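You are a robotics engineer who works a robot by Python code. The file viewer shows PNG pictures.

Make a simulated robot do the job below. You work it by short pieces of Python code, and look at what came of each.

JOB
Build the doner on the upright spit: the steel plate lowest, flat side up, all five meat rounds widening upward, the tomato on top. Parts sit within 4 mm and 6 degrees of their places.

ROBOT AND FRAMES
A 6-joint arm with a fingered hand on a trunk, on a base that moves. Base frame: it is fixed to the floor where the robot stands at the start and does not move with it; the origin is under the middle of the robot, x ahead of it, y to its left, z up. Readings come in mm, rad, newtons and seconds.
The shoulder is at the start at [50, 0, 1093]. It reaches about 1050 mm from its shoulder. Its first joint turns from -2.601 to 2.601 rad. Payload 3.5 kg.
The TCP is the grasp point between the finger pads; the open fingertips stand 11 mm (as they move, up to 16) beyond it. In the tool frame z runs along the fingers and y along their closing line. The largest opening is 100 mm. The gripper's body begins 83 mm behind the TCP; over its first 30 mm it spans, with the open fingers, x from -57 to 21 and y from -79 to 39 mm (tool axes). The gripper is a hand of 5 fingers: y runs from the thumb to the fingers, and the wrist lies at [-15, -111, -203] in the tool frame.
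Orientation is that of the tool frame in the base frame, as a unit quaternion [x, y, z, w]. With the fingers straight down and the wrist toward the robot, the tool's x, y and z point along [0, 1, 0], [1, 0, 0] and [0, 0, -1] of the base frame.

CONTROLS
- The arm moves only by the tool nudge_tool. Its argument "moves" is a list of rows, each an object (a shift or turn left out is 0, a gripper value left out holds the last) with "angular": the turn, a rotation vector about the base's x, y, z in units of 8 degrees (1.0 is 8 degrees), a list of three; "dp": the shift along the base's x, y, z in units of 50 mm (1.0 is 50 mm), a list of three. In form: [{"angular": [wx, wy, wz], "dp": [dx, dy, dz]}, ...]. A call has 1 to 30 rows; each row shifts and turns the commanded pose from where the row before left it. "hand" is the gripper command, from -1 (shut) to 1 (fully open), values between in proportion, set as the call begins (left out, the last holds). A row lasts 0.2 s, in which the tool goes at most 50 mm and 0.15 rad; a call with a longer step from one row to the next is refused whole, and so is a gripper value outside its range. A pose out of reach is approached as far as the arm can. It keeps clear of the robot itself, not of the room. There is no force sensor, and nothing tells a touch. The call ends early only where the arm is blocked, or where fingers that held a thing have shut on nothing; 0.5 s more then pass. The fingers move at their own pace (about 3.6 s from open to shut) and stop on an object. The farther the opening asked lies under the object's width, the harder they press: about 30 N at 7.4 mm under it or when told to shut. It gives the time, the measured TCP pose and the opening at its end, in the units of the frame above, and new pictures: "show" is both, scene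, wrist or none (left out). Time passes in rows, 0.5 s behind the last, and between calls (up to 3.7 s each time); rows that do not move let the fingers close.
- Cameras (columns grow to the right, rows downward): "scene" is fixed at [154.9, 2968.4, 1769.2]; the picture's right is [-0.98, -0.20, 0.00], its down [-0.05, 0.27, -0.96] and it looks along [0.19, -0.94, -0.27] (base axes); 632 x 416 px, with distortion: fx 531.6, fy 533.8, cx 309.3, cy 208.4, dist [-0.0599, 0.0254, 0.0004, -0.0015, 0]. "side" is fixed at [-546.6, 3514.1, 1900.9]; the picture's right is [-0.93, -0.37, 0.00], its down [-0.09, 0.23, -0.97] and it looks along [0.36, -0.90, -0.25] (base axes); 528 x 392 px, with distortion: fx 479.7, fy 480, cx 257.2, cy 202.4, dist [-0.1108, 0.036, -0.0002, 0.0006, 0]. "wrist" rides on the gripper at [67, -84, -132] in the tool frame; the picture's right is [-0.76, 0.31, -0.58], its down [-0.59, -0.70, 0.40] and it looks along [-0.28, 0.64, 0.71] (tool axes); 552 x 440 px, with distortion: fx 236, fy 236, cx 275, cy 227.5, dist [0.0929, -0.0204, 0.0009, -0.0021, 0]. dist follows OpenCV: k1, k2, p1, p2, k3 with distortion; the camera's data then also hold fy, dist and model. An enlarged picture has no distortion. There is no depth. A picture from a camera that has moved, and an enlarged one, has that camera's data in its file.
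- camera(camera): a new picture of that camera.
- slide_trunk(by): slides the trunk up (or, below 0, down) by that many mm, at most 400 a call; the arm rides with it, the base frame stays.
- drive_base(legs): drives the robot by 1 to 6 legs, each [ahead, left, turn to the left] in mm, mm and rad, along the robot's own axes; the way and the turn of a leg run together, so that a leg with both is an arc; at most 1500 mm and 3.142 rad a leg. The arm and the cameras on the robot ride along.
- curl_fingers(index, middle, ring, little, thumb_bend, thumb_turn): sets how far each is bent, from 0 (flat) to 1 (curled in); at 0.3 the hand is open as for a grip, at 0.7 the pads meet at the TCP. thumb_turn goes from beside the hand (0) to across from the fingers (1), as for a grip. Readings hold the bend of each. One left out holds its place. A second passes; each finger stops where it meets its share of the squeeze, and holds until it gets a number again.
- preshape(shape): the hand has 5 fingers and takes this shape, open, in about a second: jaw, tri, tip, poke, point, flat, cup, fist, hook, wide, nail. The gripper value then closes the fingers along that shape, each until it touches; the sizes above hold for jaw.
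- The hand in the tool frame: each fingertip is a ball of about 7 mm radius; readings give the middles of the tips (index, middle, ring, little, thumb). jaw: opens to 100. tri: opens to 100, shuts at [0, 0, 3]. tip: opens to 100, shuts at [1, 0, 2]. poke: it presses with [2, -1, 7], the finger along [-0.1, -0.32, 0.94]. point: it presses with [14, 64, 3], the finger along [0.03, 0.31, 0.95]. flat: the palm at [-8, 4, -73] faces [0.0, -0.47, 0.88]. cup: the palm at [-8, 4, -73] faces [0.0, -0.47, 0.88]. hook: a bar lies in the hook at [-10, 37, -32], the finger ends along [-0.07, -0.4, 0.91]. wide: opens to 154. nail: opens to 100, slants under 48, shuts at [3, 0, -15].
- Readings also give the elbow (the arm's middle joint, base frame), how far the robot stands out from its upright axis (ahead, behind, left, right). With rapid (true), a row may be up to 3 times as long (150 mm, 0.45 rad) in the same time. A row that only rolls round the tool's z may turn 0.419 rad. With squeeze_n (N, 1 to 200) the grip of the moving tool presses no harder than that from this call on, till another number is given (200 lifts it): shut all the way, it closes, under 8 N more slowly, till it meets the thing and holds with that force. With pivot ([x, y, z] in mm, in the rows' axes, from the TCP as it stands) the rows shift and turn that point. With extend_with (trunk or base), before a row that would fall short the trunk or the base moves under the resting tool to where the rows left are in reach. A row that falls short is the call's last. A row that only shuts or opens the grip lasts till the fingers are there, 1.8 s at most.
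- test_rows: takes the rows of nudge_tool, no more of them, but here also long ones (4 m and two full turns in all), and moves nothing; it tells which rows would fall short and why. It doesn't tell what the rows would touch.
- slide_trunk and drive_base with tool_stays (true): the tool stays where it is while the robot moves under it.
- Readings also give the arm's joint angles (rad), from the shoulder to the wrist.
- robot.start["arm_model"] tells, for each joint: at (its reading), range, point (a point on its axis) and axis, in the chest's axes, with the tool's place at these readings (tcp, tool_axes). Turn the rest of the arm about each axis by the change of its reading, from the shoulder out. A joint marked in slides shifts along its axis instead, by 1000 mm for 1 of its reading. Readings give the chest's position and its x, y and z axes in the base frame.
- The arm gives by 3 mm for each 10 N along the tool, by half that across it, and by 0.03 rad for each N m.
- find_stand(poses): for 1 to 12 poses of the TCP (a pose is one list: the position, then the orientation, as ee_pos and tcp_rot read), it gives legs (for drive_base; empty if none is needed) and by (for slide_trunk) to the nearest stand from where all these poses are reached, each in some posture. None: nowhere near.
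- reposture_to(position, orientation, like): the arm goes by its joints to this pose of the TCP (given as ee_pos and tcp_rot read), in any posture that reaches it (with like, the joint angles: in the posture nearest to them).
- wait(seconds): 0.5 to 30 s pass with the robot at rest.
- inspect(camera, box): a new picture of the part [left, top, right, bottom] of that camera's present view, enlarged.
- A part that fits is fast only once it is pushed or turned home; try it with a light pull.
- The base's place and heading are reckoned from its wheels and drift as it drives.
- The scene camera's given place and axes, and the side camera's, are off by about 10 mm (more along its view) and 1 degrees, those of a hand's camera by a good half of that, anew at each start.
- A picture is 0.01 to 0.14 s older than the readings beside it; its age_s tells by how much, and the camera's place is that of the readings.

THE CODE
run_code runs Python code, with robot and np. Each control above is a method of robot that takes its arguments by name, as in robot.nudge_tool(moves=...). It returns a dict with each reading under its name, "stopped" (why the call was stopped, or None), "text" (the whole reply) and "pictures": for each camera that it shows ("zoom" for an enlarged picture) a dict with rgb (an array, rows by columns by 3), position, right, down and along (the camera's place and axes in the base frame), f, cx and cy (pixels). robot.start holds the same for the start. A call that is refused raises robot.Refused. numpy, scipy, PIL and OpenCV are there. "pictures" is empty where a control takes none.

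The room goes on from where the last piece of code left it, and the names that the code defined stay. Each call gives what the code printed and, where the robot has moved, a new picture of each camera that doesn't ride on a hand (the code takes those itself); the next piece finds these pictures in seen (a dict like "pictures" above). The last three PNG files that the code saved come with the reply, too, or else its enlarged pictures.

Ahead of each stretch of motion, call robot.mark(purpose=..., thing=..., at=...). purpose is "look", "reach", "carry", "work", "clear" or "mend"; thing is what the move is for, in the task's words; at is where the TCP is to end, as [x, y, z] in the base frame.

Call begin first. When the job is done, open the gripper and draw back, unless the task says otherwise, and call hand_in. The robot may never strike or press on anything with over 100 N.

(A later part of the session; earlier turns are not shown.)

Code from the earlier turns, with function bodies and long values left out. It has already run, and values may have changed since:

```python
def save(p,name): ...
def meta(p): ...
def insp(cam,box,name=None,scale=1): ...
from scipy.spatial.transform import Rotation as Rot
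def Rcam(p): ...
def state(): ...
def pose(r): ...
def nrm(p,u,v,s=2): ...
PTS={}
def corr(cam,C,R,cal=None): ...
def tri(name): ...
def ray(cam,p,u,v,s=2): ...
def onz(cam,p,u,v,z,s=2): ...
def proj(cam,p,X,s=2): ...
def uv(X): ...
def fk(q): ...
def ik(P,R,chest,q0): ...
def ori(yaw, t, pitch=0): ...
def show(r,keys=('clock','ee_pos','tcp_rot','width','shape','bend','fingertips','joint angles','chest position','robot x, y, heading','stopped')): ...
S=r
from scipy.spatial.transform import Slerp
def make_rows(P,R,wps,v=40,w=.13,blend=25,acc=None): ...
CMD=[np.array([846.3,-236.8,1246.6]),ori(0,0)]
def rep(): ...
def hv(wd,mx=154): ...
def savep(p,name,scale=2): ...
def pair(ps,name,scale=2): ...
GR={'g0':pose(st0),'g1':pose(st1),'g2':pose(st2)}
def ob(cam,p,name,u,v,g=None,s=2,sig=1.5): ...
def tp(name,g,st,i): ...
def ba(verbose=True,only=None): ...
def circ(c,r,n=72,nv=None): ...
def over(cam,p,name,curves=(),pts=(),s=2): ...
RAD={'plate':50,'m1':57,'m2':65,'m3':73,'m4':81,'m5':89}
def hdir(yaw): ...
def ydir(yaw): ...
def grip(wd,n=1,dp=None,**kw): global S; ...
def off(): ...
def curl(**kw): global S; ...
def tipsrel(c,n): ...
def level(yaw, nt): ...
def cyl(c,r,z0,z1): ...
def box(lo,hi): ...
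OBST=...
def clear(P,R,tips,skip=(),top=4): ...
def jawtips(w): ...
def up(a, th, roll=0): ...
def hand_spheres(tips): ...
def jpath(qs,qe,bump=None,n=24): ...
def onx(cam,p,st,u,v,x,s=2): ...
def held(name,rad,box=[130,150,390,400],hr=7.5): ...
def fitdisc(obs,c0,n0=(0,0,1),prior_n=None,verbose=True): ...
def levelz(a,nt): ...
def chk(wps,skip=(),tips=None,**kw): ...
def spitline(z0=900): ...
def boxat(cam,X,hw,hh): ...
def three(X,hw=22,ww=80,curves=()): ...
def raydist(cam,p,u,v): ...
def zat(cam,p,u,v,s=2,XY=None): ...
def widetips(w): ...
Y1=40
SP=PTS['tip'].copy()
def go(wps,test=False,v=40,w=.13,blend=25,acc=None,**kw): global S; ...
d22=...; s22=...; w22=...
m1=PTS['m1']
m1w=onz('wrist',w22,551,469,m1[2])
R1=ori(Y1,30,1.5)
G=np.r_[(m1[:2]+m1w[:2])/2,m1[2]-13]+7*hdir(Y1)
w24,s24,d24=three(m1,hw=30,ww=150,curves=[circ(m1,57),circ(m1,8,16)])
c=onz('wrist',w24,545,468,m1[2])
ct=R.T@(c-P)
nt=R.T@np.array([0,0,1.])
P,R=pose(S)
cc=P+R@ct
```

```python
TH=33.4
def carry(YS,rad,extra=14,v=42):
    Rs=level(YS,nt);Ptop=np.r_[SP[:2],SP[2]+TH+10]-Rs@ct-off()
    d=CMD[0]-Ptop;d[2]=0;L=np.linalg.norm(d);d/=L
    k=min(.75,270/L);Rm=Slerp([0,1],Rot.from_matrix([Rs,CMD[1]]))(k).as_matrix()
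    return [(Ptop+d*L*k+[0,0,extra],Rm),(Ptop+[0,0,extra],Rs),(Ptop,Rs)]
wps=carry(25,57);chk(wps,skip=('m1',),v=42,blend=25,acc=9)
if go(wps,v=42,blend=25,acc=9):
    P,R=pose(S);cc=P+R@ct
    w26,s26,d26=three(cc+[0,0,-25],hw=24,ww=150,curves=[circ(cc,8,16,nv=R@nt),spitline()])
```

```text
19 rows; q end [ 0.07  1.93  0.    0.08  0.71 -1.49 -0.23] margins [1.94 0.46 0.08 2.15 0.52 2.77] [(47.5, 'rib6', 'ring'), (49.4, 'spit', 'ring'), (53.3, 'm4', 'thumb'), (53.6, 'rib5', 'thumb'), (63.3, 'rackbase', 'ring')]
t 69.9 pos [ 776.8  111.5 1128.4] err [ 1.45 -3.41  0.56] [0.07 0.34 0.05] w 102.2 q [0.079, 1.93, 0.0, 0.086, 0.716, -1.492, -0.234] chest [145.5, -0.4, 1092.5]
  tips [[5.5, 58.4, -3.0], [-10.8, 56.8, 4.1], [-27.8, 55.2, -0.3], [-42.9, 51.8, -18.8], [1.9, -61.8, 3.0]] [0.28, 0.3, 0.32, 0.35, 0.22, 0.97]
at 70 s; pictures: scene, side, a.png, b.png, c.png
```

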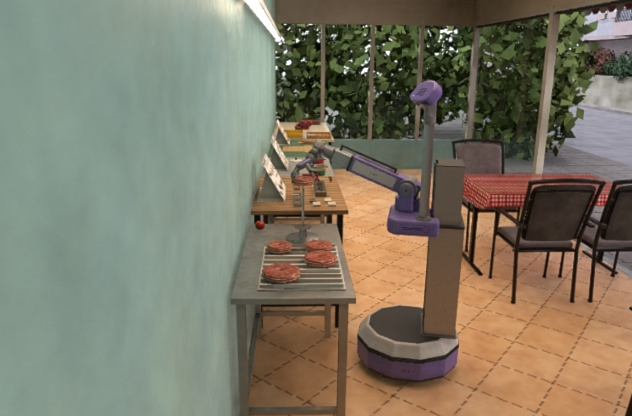

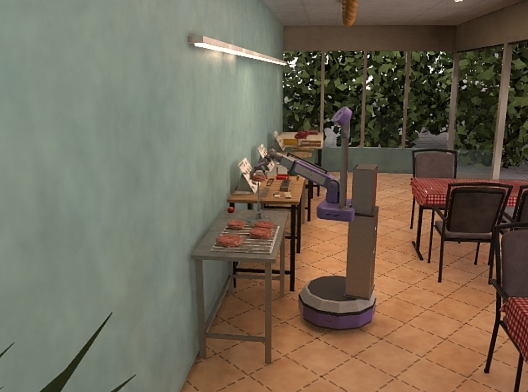

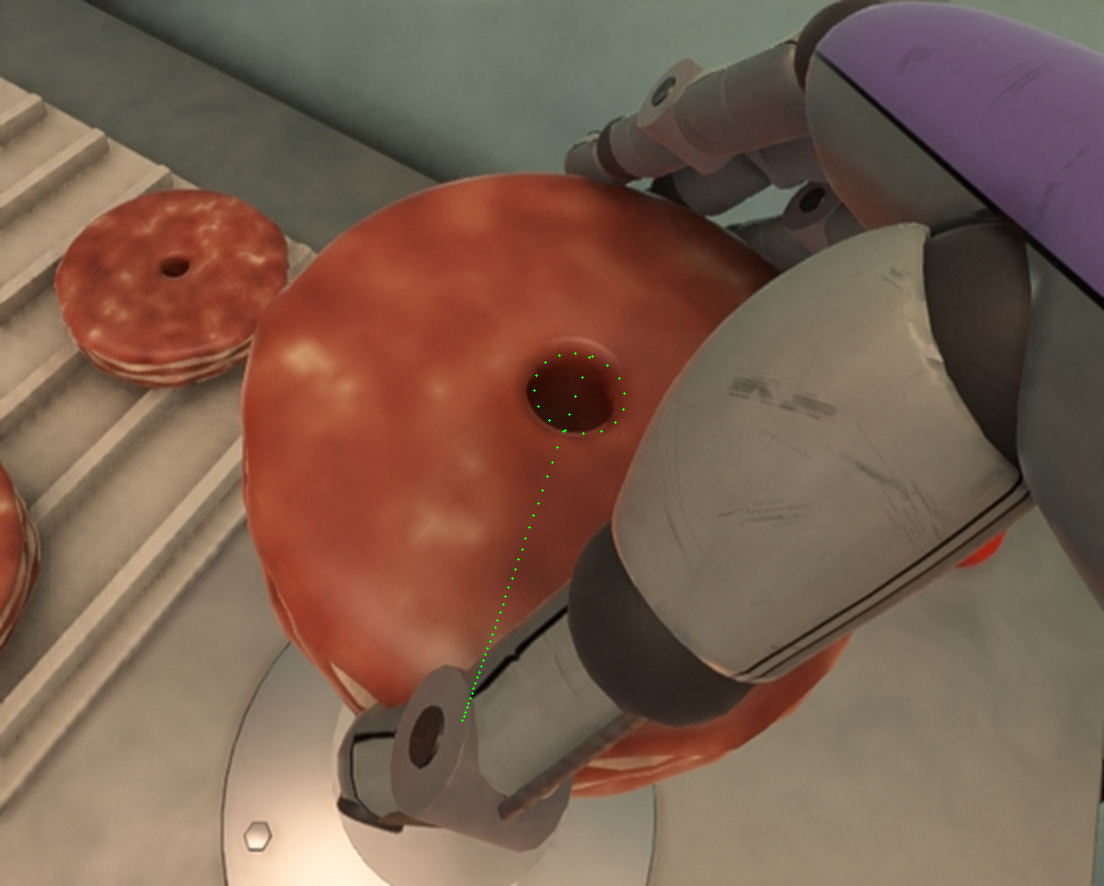

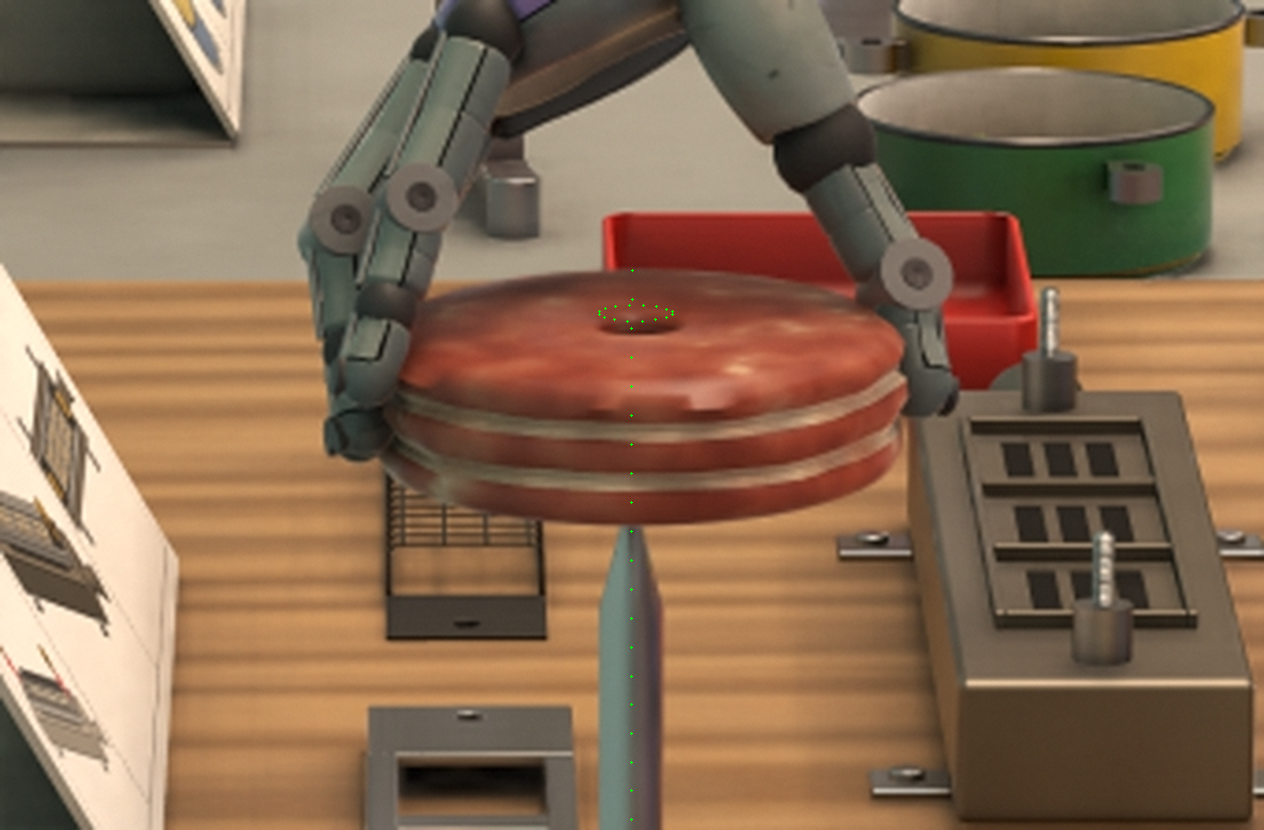

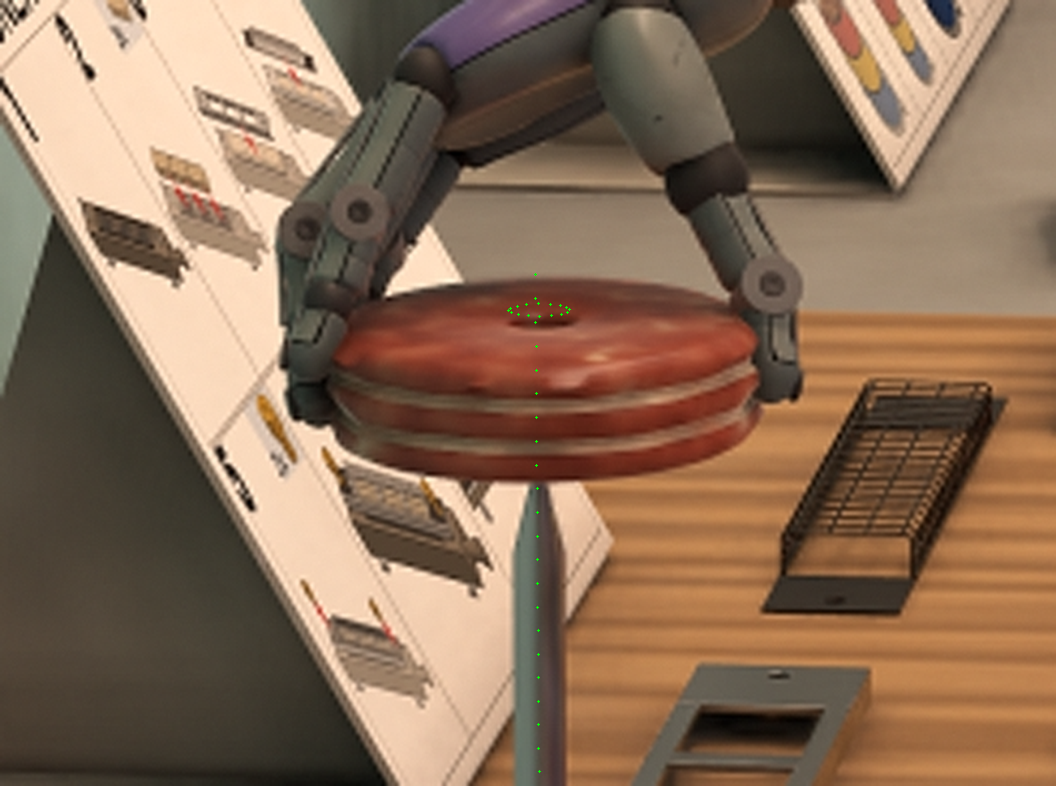

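```python
def holepos(w,pw,s,ps,d,pd):
    A=np.zeros((3,3));b=np.zeros(3)
    for cam,p,px in [('wrist',w,pw),('scene',s,ps),('side',d,pd)]:
        if px is None: continue
        C,dd=ray(cam,p,*px);M=np.eye(3)-np.outer(dd,dd);A+=M;b+=M@C
    X=np.linalg.solve(A,b);P,R=pose(S);print('hole',X,'rel spit',X-SP,'tool',R.T@(X-P));return X
hc=holepos(w26,(573,393),s26,(638,322),d26,(541,318))
print(onz('wrist',w26,258,835,PTS['b4'][2])-PTS['b4'],onz('wrist',w26,175,266,839.2),PTS['m2'])
```

```text
hole [ 777.1   105.27 1138.75] rel spit [-1.23  0.22 43.8 ] tool [  0.24  -2.14 -11.89]
[ 0.56 -3.09  0.  ] [841.61 400.15 839.2 ] [840.78 402.08 840.03]
at 70 s; pictures: none, as the robot has not moved
```

```python
P1=CMD[0]+[1.3,-1.2,-3]
go([(P1,None),(P1+[0,0,-72],None)],v=9,acc=3,blend=1)
P,R=pose(S);cc=P+R@ct
w27,s27,d27=three(cc+[0,0,0],hw=24,ww=150,curves=[circ(cc,8,16,nv=R@nt),spitline()])
```

```text
t 72.4 pos [ 780.3  111.6 1052.4] err [ 3.65 -2.11 -0.44] [0.07 0.34 0.05] w 102.2 q [0.08, 1.803, 0.0, 0.066, 0.728, -1.398, -0.323] chest [145.5, -0.3, 1092.5]
  tips [[5.5, 58.4, -3.0], [-10.8, 56.8, 4.1], [-27.8, 55.2, -0.3], [-42.9, 51.8, -18.8], [1.9, -61.8, 3.0]] [0.28, 0.3, 0.32, 0.35, 0.22, 0.97]
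at 72 s; pictures: scene, side, a.png, b.png, c.png
```

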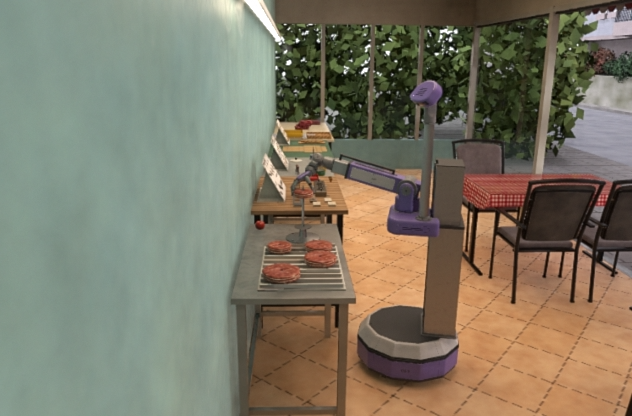

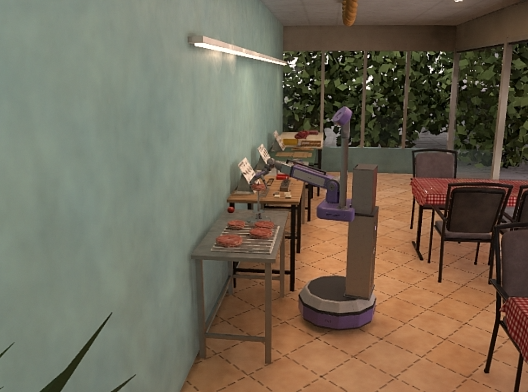

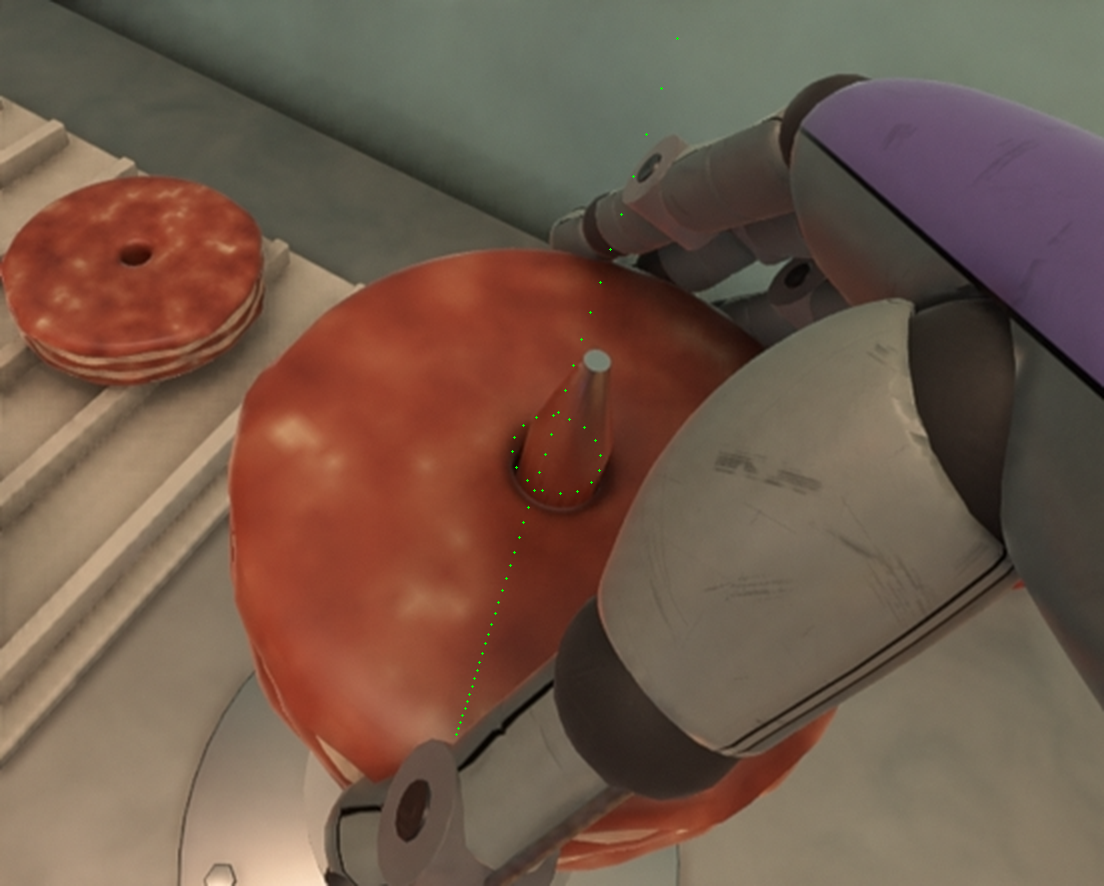

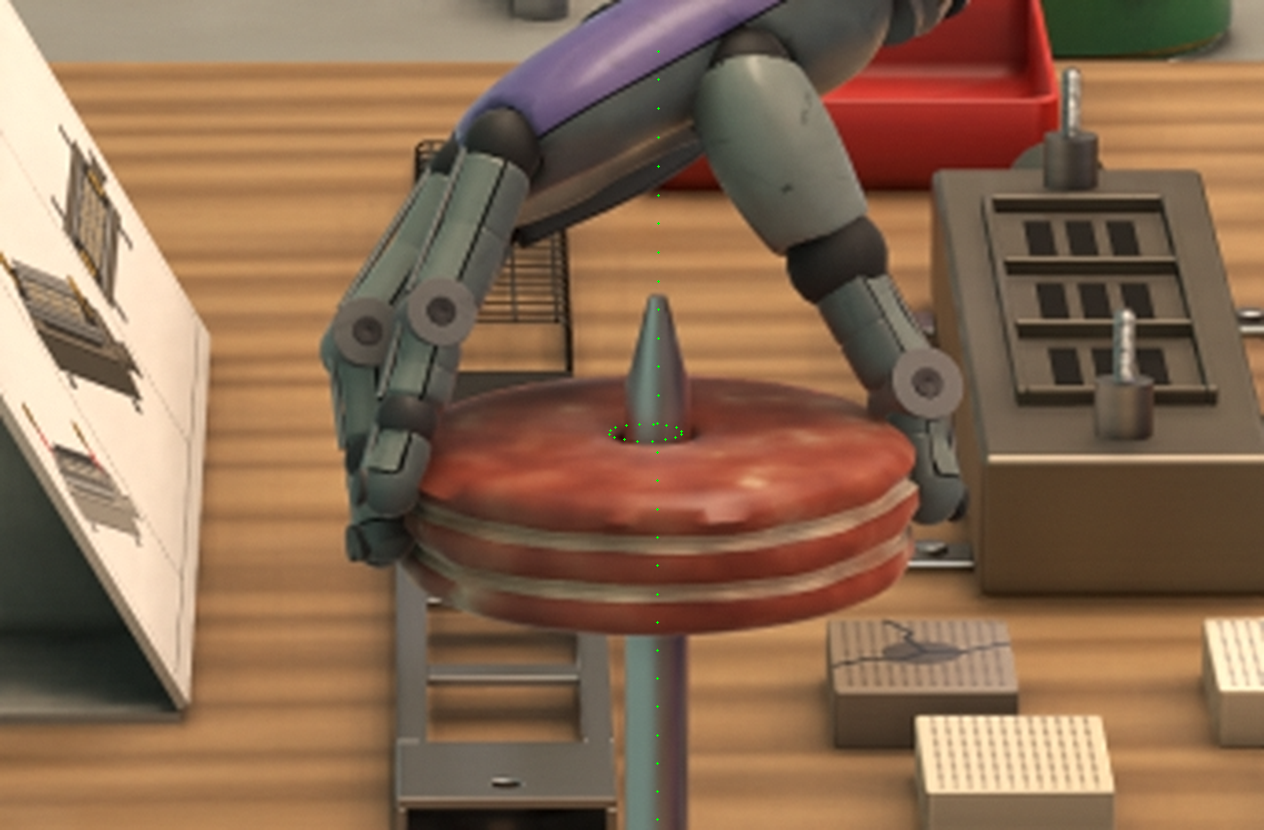

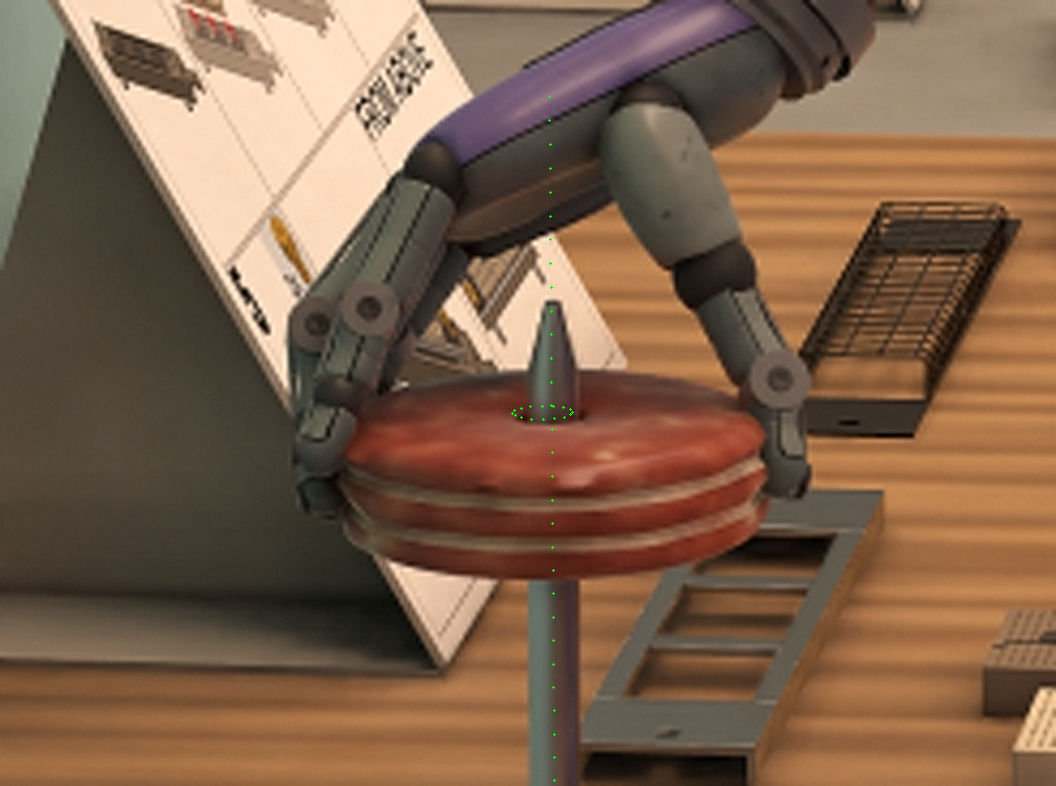

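```python
zt=zat('scene',s27,657,436);print(zt)
go([(CMD[0]+[0,0,853.6+TH-zt],None)],v=25,acc=6)
robot.mark(purpose='clear',thing='smallest meat round',at=(CMD[0]+[0,0,250]).tolist())
grip(150,n=2)
w28,s28,d28=three(np.r_[SP[:2],880],hw=26,ww=150)
```

```text
1063.9384285620836
t 75.0 pos [779.5 111.  875.4] err [ 2.85 -2.71 -0.51] [0.07 0.34 0.05] w 101.4 q [0.079, 1.473, 0.0, 0.054, 0.798, -1.157, -0.559] chest [145.5, -0.6, 1092.5]
  tips [[5.5, 58.4, -3.0], [-10.8, 56.8, 4.1], [-27.8, 55.2, -0.3], [-42.9, 51.8, -18.8], [0.8, -61.4, 1.7]] [0.28, 0.3, 0.32, 0.35, 0.22, 0.97]
t 76.9 pos [779.7 111.4 875.8] err [ 3.05 -2.31 -0.11] [-0.08  0.31  0.05] w 149.6 q [0.079, 1.475, 0.0, 0.054, 0.794, -1.157, -0.557] chest [145.3, -0.4, 1092.5]
  tips [[7.1, 81.0, -18.8], [-12.1, 81.5, -14.2], [-26.8, 81.9, -17.7], [-47.2, 75.1, -40.5], [-0.5, -84.1, -13.1]] [0.12, 0.14, 0.12, 0.0, 0.0, 1.0]
at 77 s; pictures: scene, side, a.png, b.png, c.png
```

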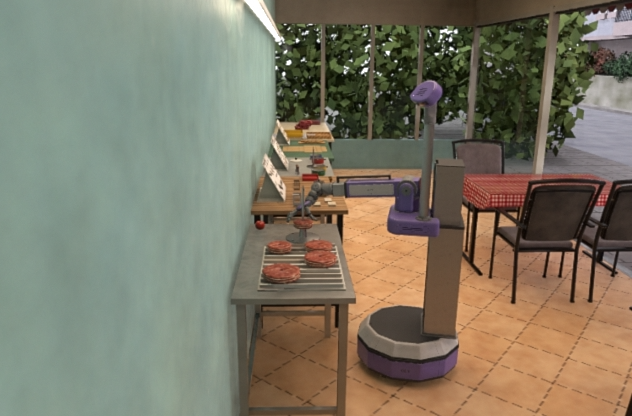

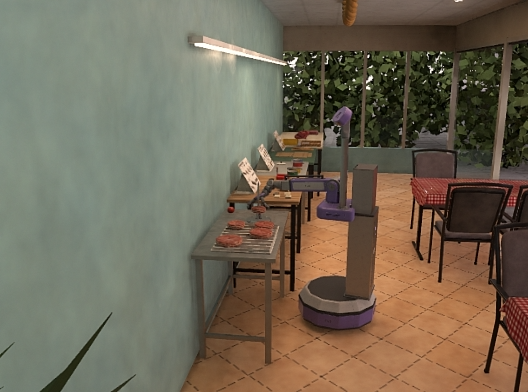

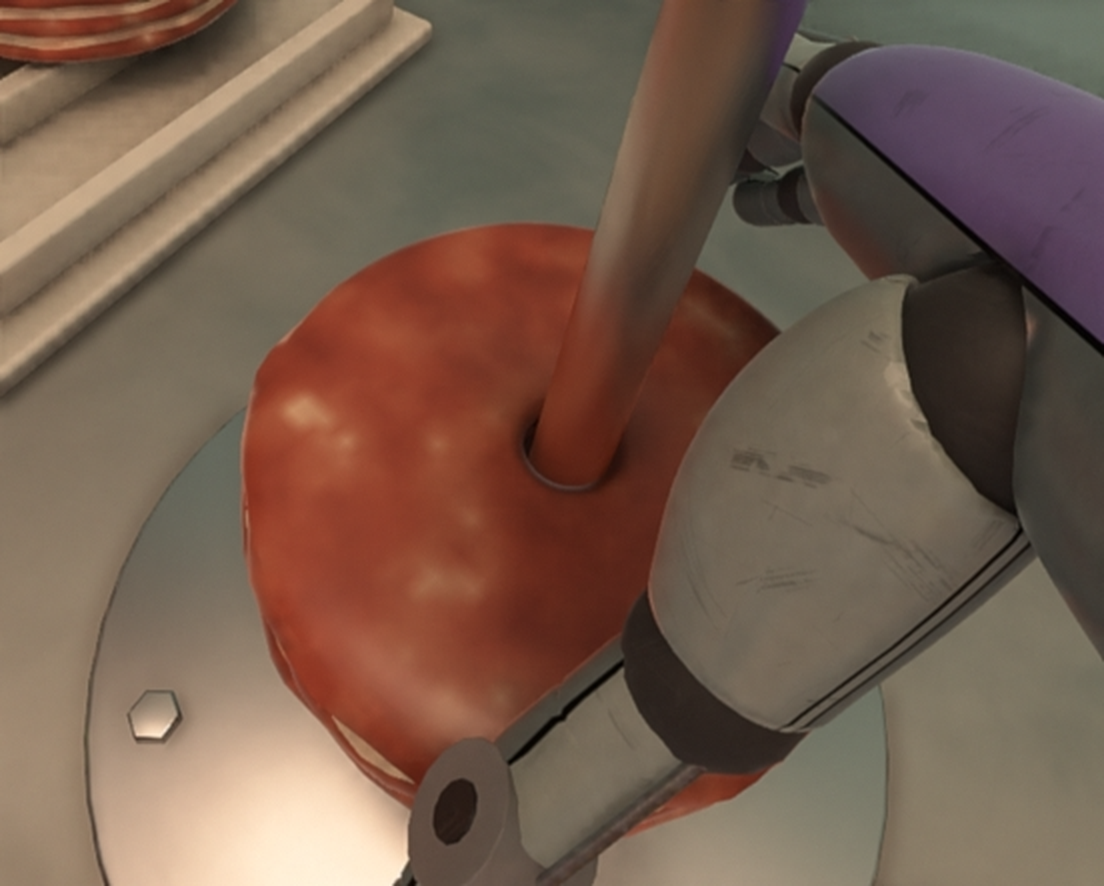

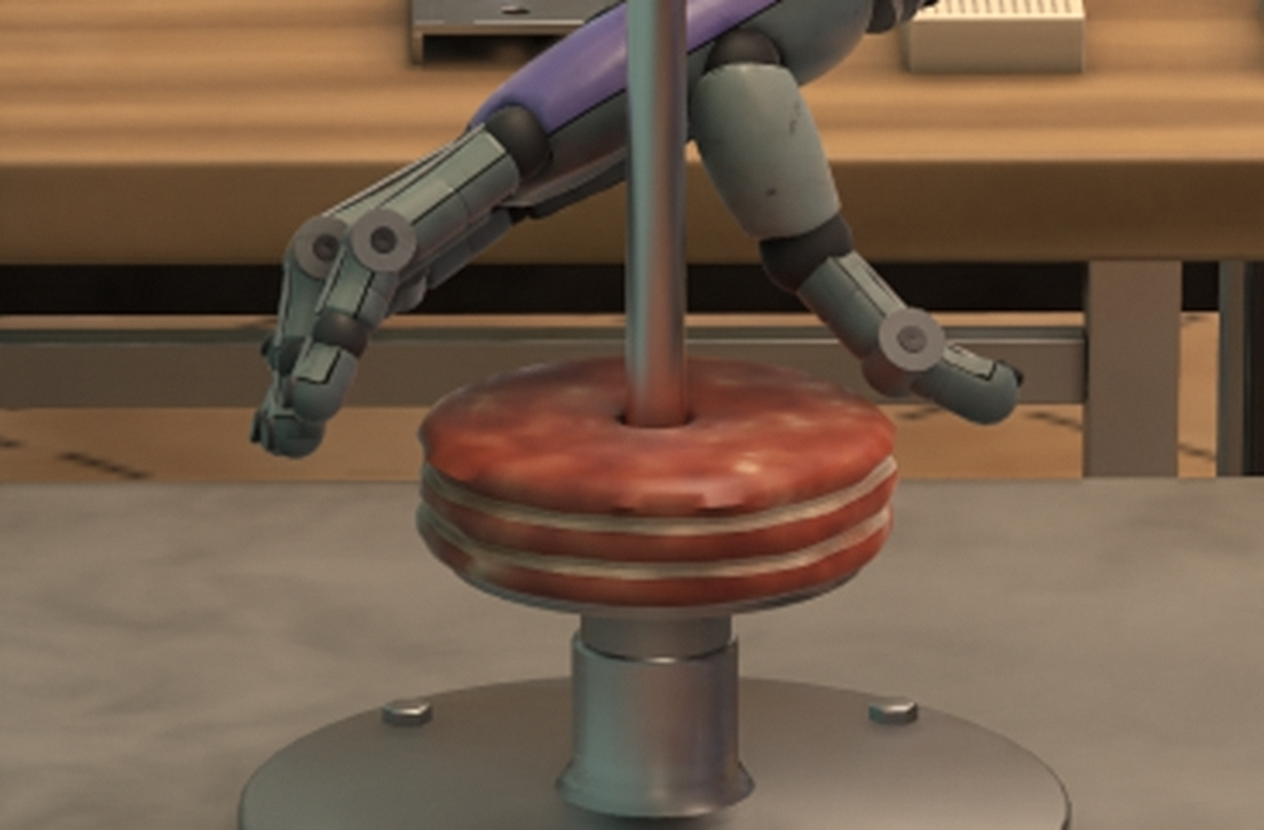

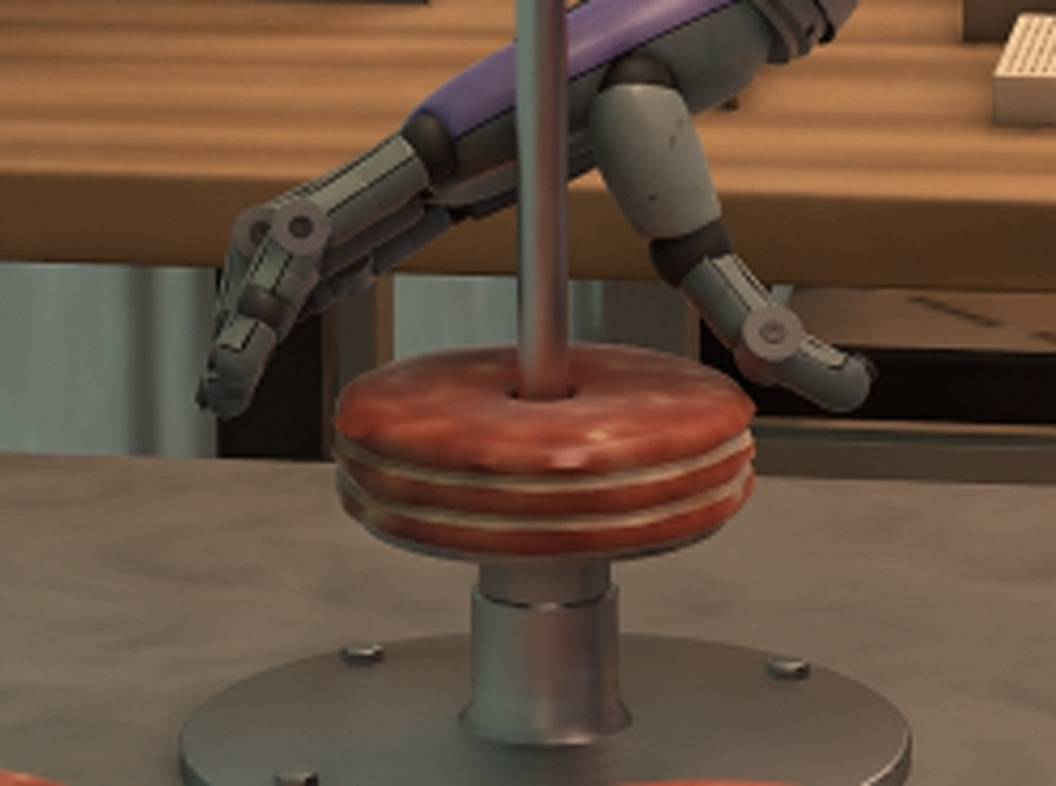

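```python
print(zat('scene',s28,657,418))
OBST['m1']=cyl(SP,57,853.5,887)
for m_ in ['m2','m3','m4','m5']: OBST[m_]=cyl(PTS[m_],RAD[m_],806,839.3)
Y2=13.3;R2=ori(Y2,30,-2.5);m2=np.array([841,401.5,839.3]);G=m2+[0,0,-15]+8*hdir(Y2)-1.5*ydir(Y2)
OFF=np.array([2.3,-2.7,-.6])
robot.mark(purpose='reach',thing='second meat round',at=G.tolist())
P0_=CMD[0]-12*hdir(25)
wps=[(P0_+[0,0,40],None),(np.r_[P0_[:2],1135],None),(np.array([825,330,1125]),R2),(G+[0,0,130]-OFF,None),(G+[0,0,45]-OFF,None)]
chk(wps,v=45,blend=28,acc=12)
if go(wps,v=45,blend=28,acc=12):
    w29,s29,d29=three(m2,hw=30,ww=150,curves=[circ(m2,65),circ(m2,8,16)])
```

```text
884.1340734191755
20 rows; q end [-0.45  1.49  0.    0.15  0.38 -0.8   0.24] margins [2.11 0.47 0.05 2.07 0.53 2.44] [(7.1, 'm1', 'thumb'), (15.9, 'spit', 'palm'), (28.0, 'm2', 'ring'), (35.4, 'plate', 'thumb'), (55.3, 'rib2', 'ring')]
t 81.3 pos [837.6 410.  867.2] err [ 2.2  -1.64 -2.7 ] [-0.1   0.25 -0.02] w 149.7 q [-0.449, 1.491, 0.0, 0.154, 0.382, -0.801, 0.236] chest [144.6, 2.1, 1094.0]
  tips [[7.1, 81.0, -18.8], [-11.0, 82.4, -14.0], [-26.8, 81.9, -17.7], [-47.2, 75.1, -40.5], [-0.5, -84.1, -13.1]] [0.12, 0.14, 0.12, 0.0, 0.0, 1.0]
at 81 s; pictures: scene, side, a.png, b.png, c.png
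```

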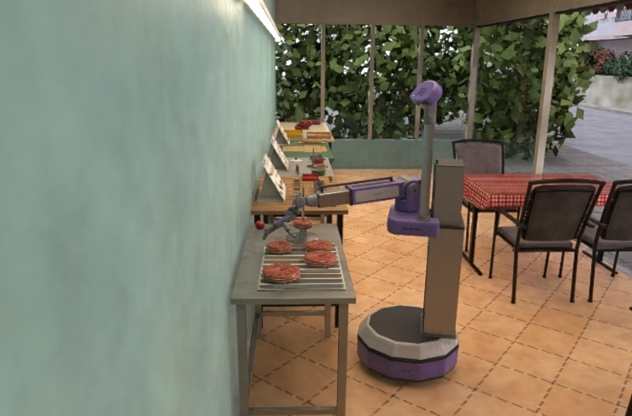

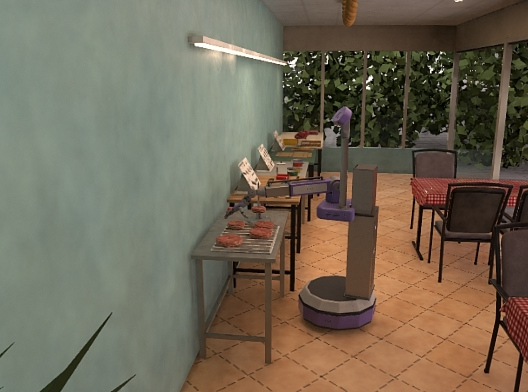

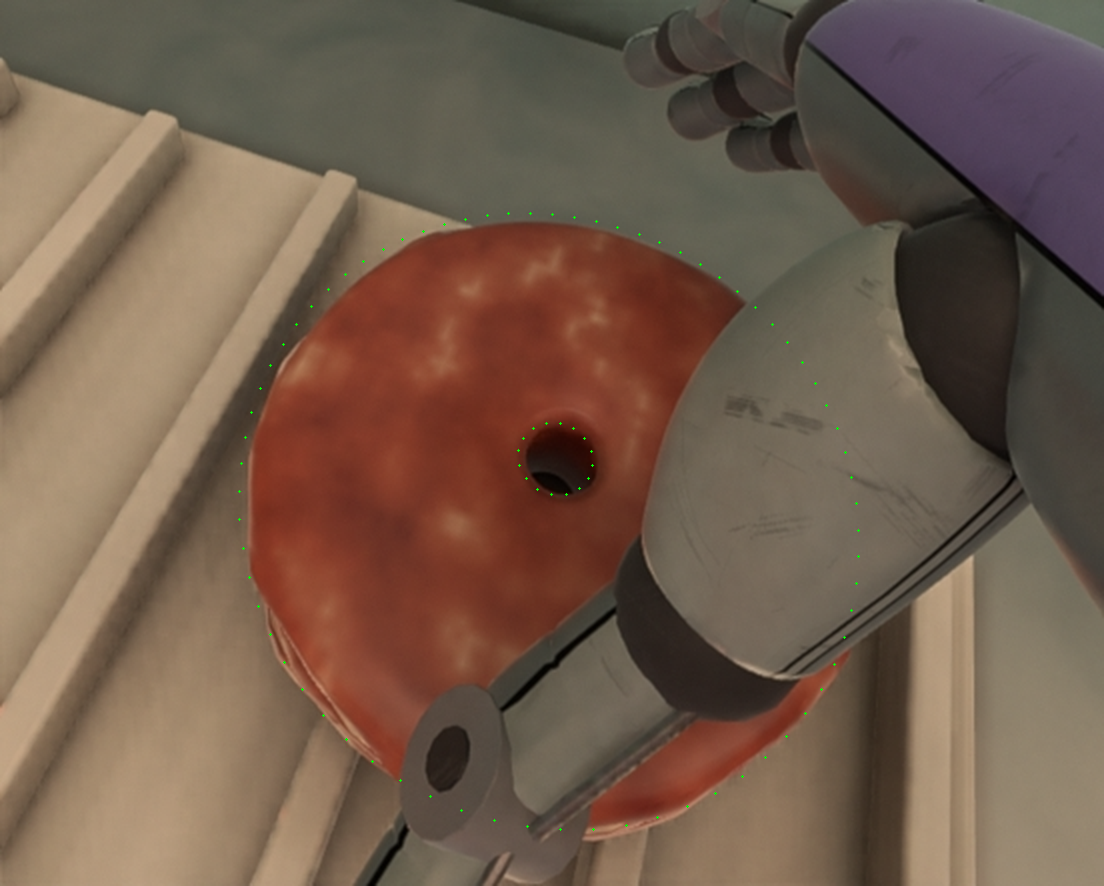

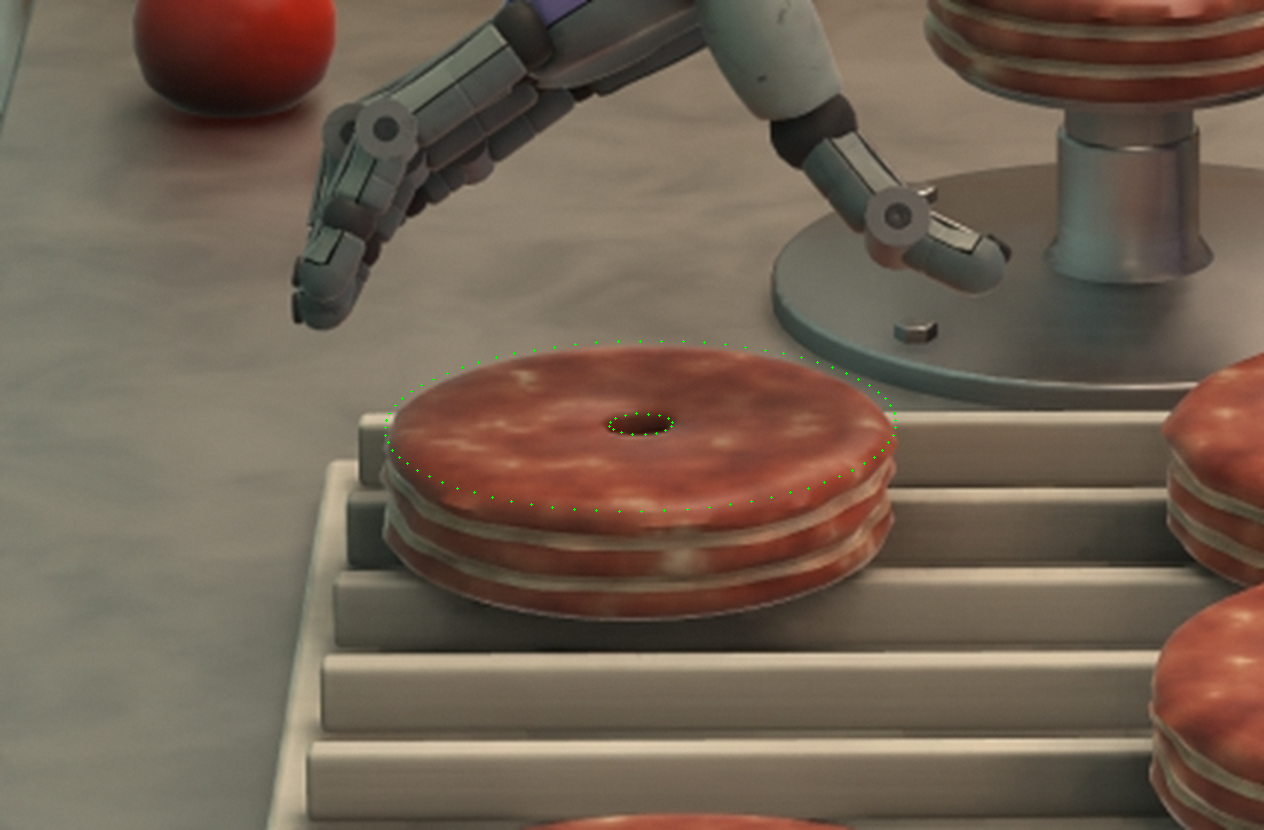

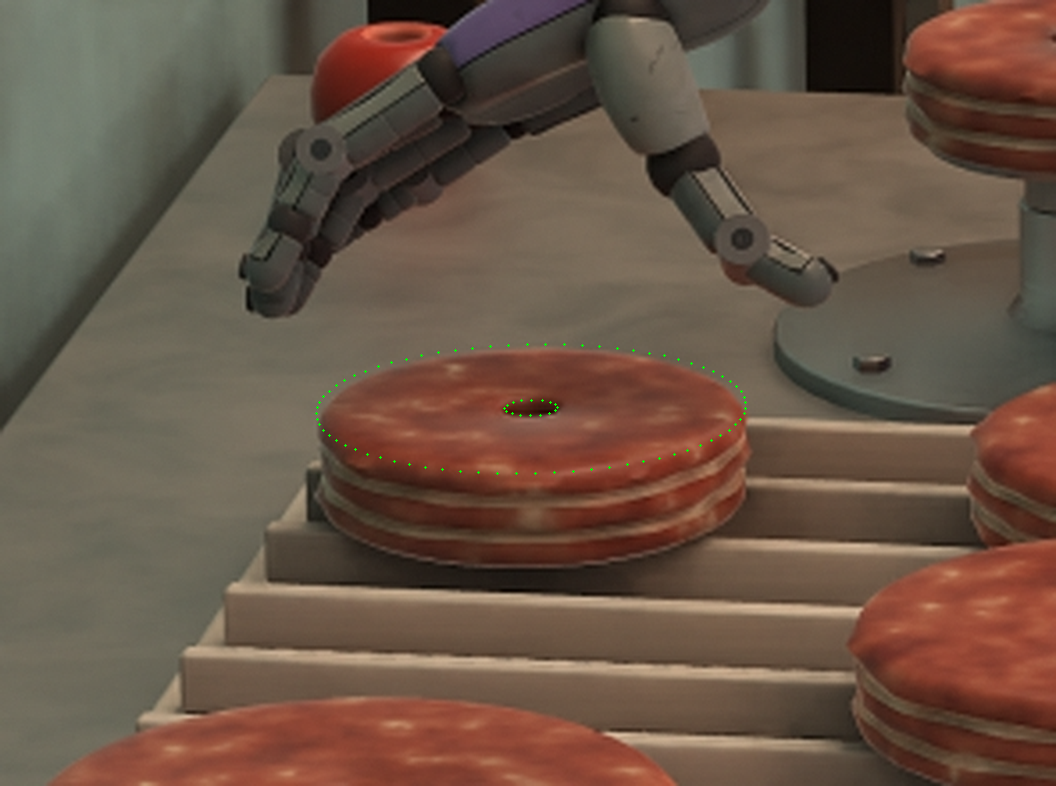

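```python
TH=32
m2w=onz('wrist',w29,562,459,839.3);print(m2w)
G=(m2+m2w)/2+[0,0,-15]+8*hdir(Y2)-1.5*ydir(Y2)
go([(G-np.array([2.2,-2,-1.8]),None)],v=18,acc=6)
grip(112,n=6)
w30,s30,d30=three(m2,hw=30,ww=150,curves=[circ(m2,65),circ(m2,8,16)])
tipsrel(m2,np.array([0,0,1.]))
```

```text
[841.57 400.32 839.3 ]
t 82.7 pos [837.3 407.7 825. ] err [ 1.51 -2.65 -1.1 ] [-0.1   0.25 -0.02] w 149.7 q [-0.447, 1.422, 0.0, 0.157, 0.41, -0.74, 0.195] chest [144.6, 2.1, 1094.0]
  tips [[7.1, 81.0, -18.8], [-11.0, 82.4, -14.0], [-26.8, 81.9, -17.7], [-47.2, 75.1, -40.5], [-0.5, -84.1, -13.1]] [0.12, 0.14, 0.12, 0.0, 0.0, 1.0]
t 85.1 pos [838.5 408.  825.9] err [ 2.71 -2.35 -0.2 ] [-0.17 -0.01 -0.01] w 127.1 q [-0.445, 1.424, 0.0, 0.157, 0.41, -0.737, 0.194] chest [144.4, 1.9, 1094.0]
  tips [[6.8, 68.0, -8.1], [-11.0, 68.6, -3.6], [-26.9, 69.7, -8.8], [-43.9, 60.3, -25.1], [1.1, -72.1, -3.7]] [0.23, 0.23, 0.22, 0.21, 0.0, 1.0]
index [904.63 425.53 833.3 ] uv [978.27 205.96] above top -6.0 radial 68.0
middle [907.7  412.69 820.53] uv [978.31 192.75] above top -18.8 radial 67.6
ring [912.39 396.96 817.09] uv [979.25 176.37] above top -22.2 radial 71.5
little [908.74 372.62 823.18] uv [970.1  153.52] above top -16.1 radial 73.6
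thumb [768.76 390.63 832.83] uv [838.02 203.26] above top -6.5 radial 73.1
n tool [ 0.5  -0.04 -0.87] c tool [  0.69   0.35 -15.08]
at 85 s; pictures: scene, side, a.png, b.png, c.png
```

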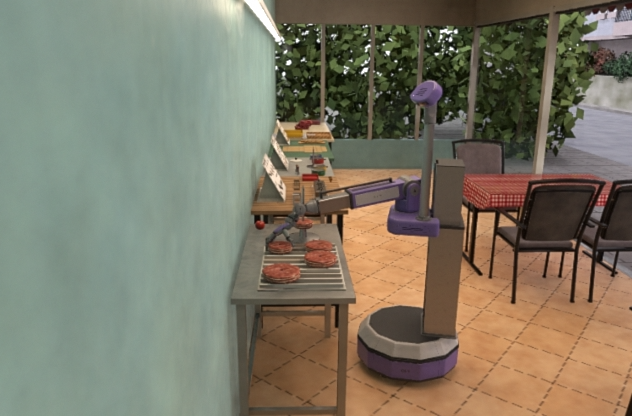

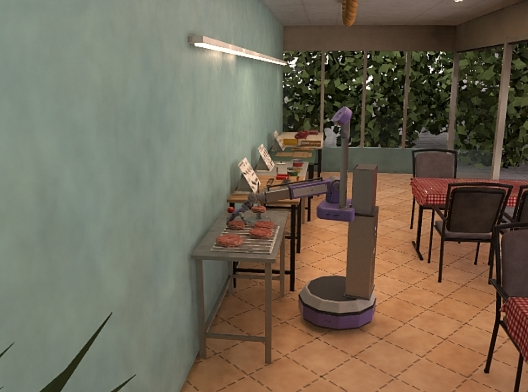

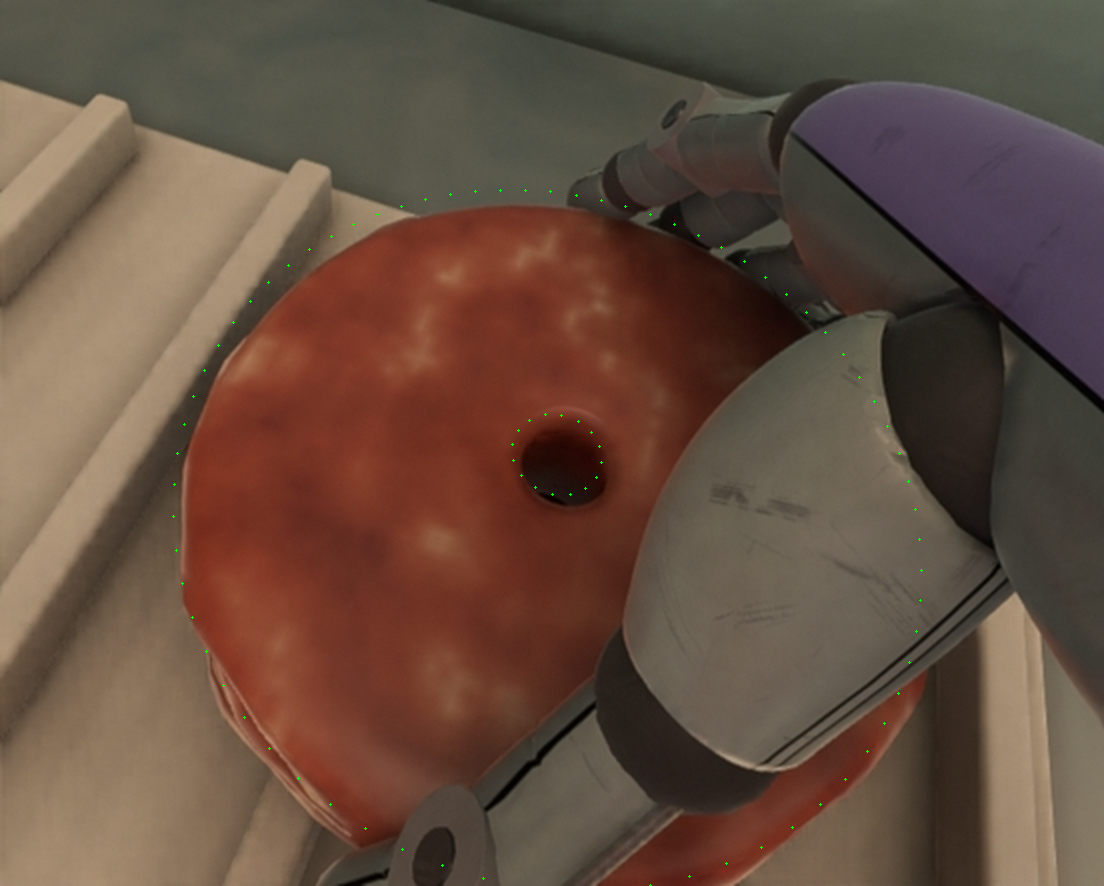

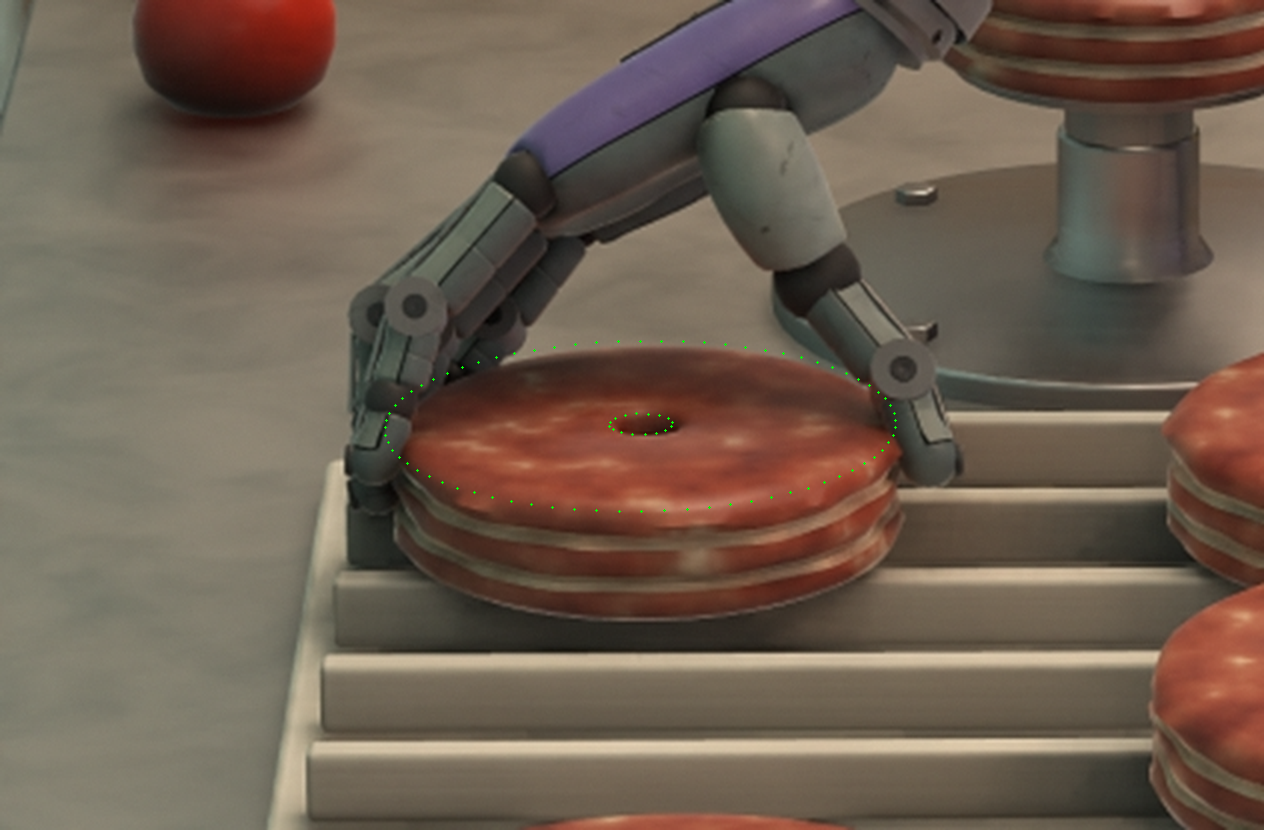

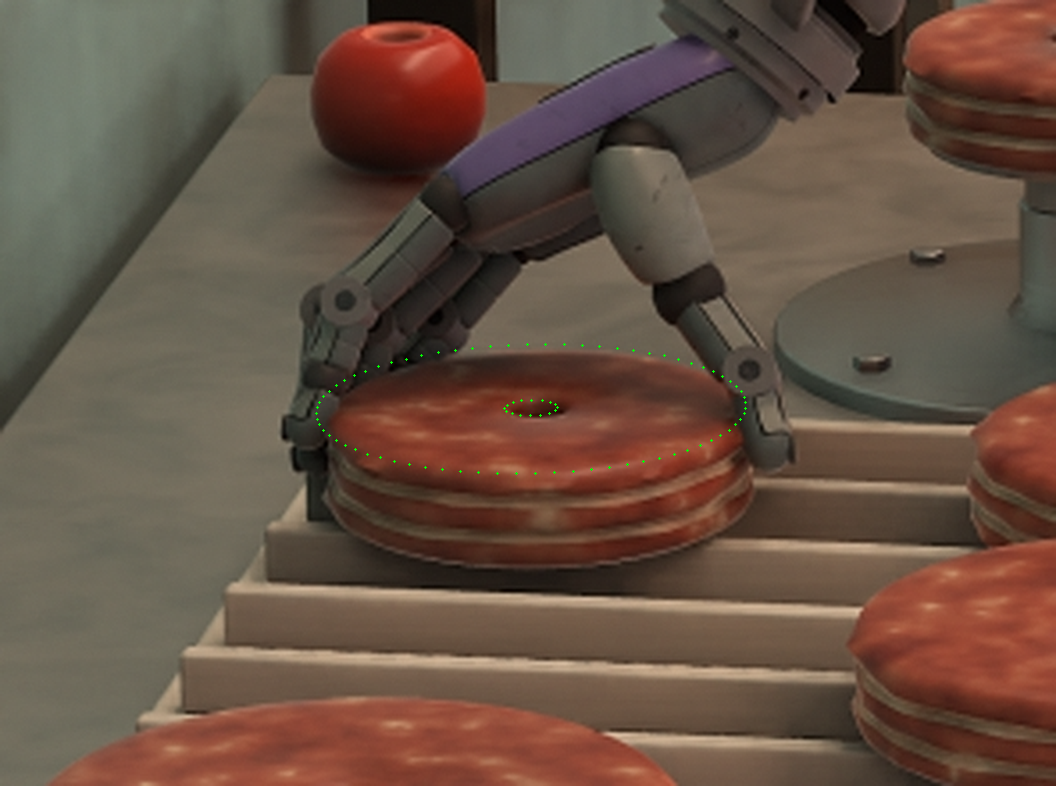

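```python
c=onz('wrist',w30,564,466,839.3);P,R=pose(S);ct=R.T@(c-P);nt=R.T@np.array([0,0,1.]);print(ct)
robot.mark(purpose='carry',thing='second meat round',at=[776,110,903])
go([(CMD[0]+[0,0,35],None)],v=10,acc=3)
P,R=pose(S);cc=P+R@ct
w31,s31,d31=three(cc,hw=30,ww=150,curves=[circ(cc,65,nv=R@nt),circ(cc,8,16,nv=R@nt)])
```

```text
[ -0.89  -1.55 -15.89]
t 86.8 pos [837.7 409.3 860.9] err [ 1.91 -1.05 -0.2 ] [-0.2   0.3   0.07] w 125.7 q [-0.445, 1.478, 0.0, 0.154, 0.389, -0.792, 0.227] chest [144.9, 2.3, 1094.0]
  tips [[5.3, 66.8, -7.4], [-12.2, 68.4, -3.7], [-28.0, 67.4, -7.2], [-43.9, 60.3, -25.1], [1.0, -70.8, -3.1]] [0.24, 0.24, 0.24, 0.21, 0.0, 1.0]
at 87 s; pictures: scene, side, a.png, b.png, c.png
```

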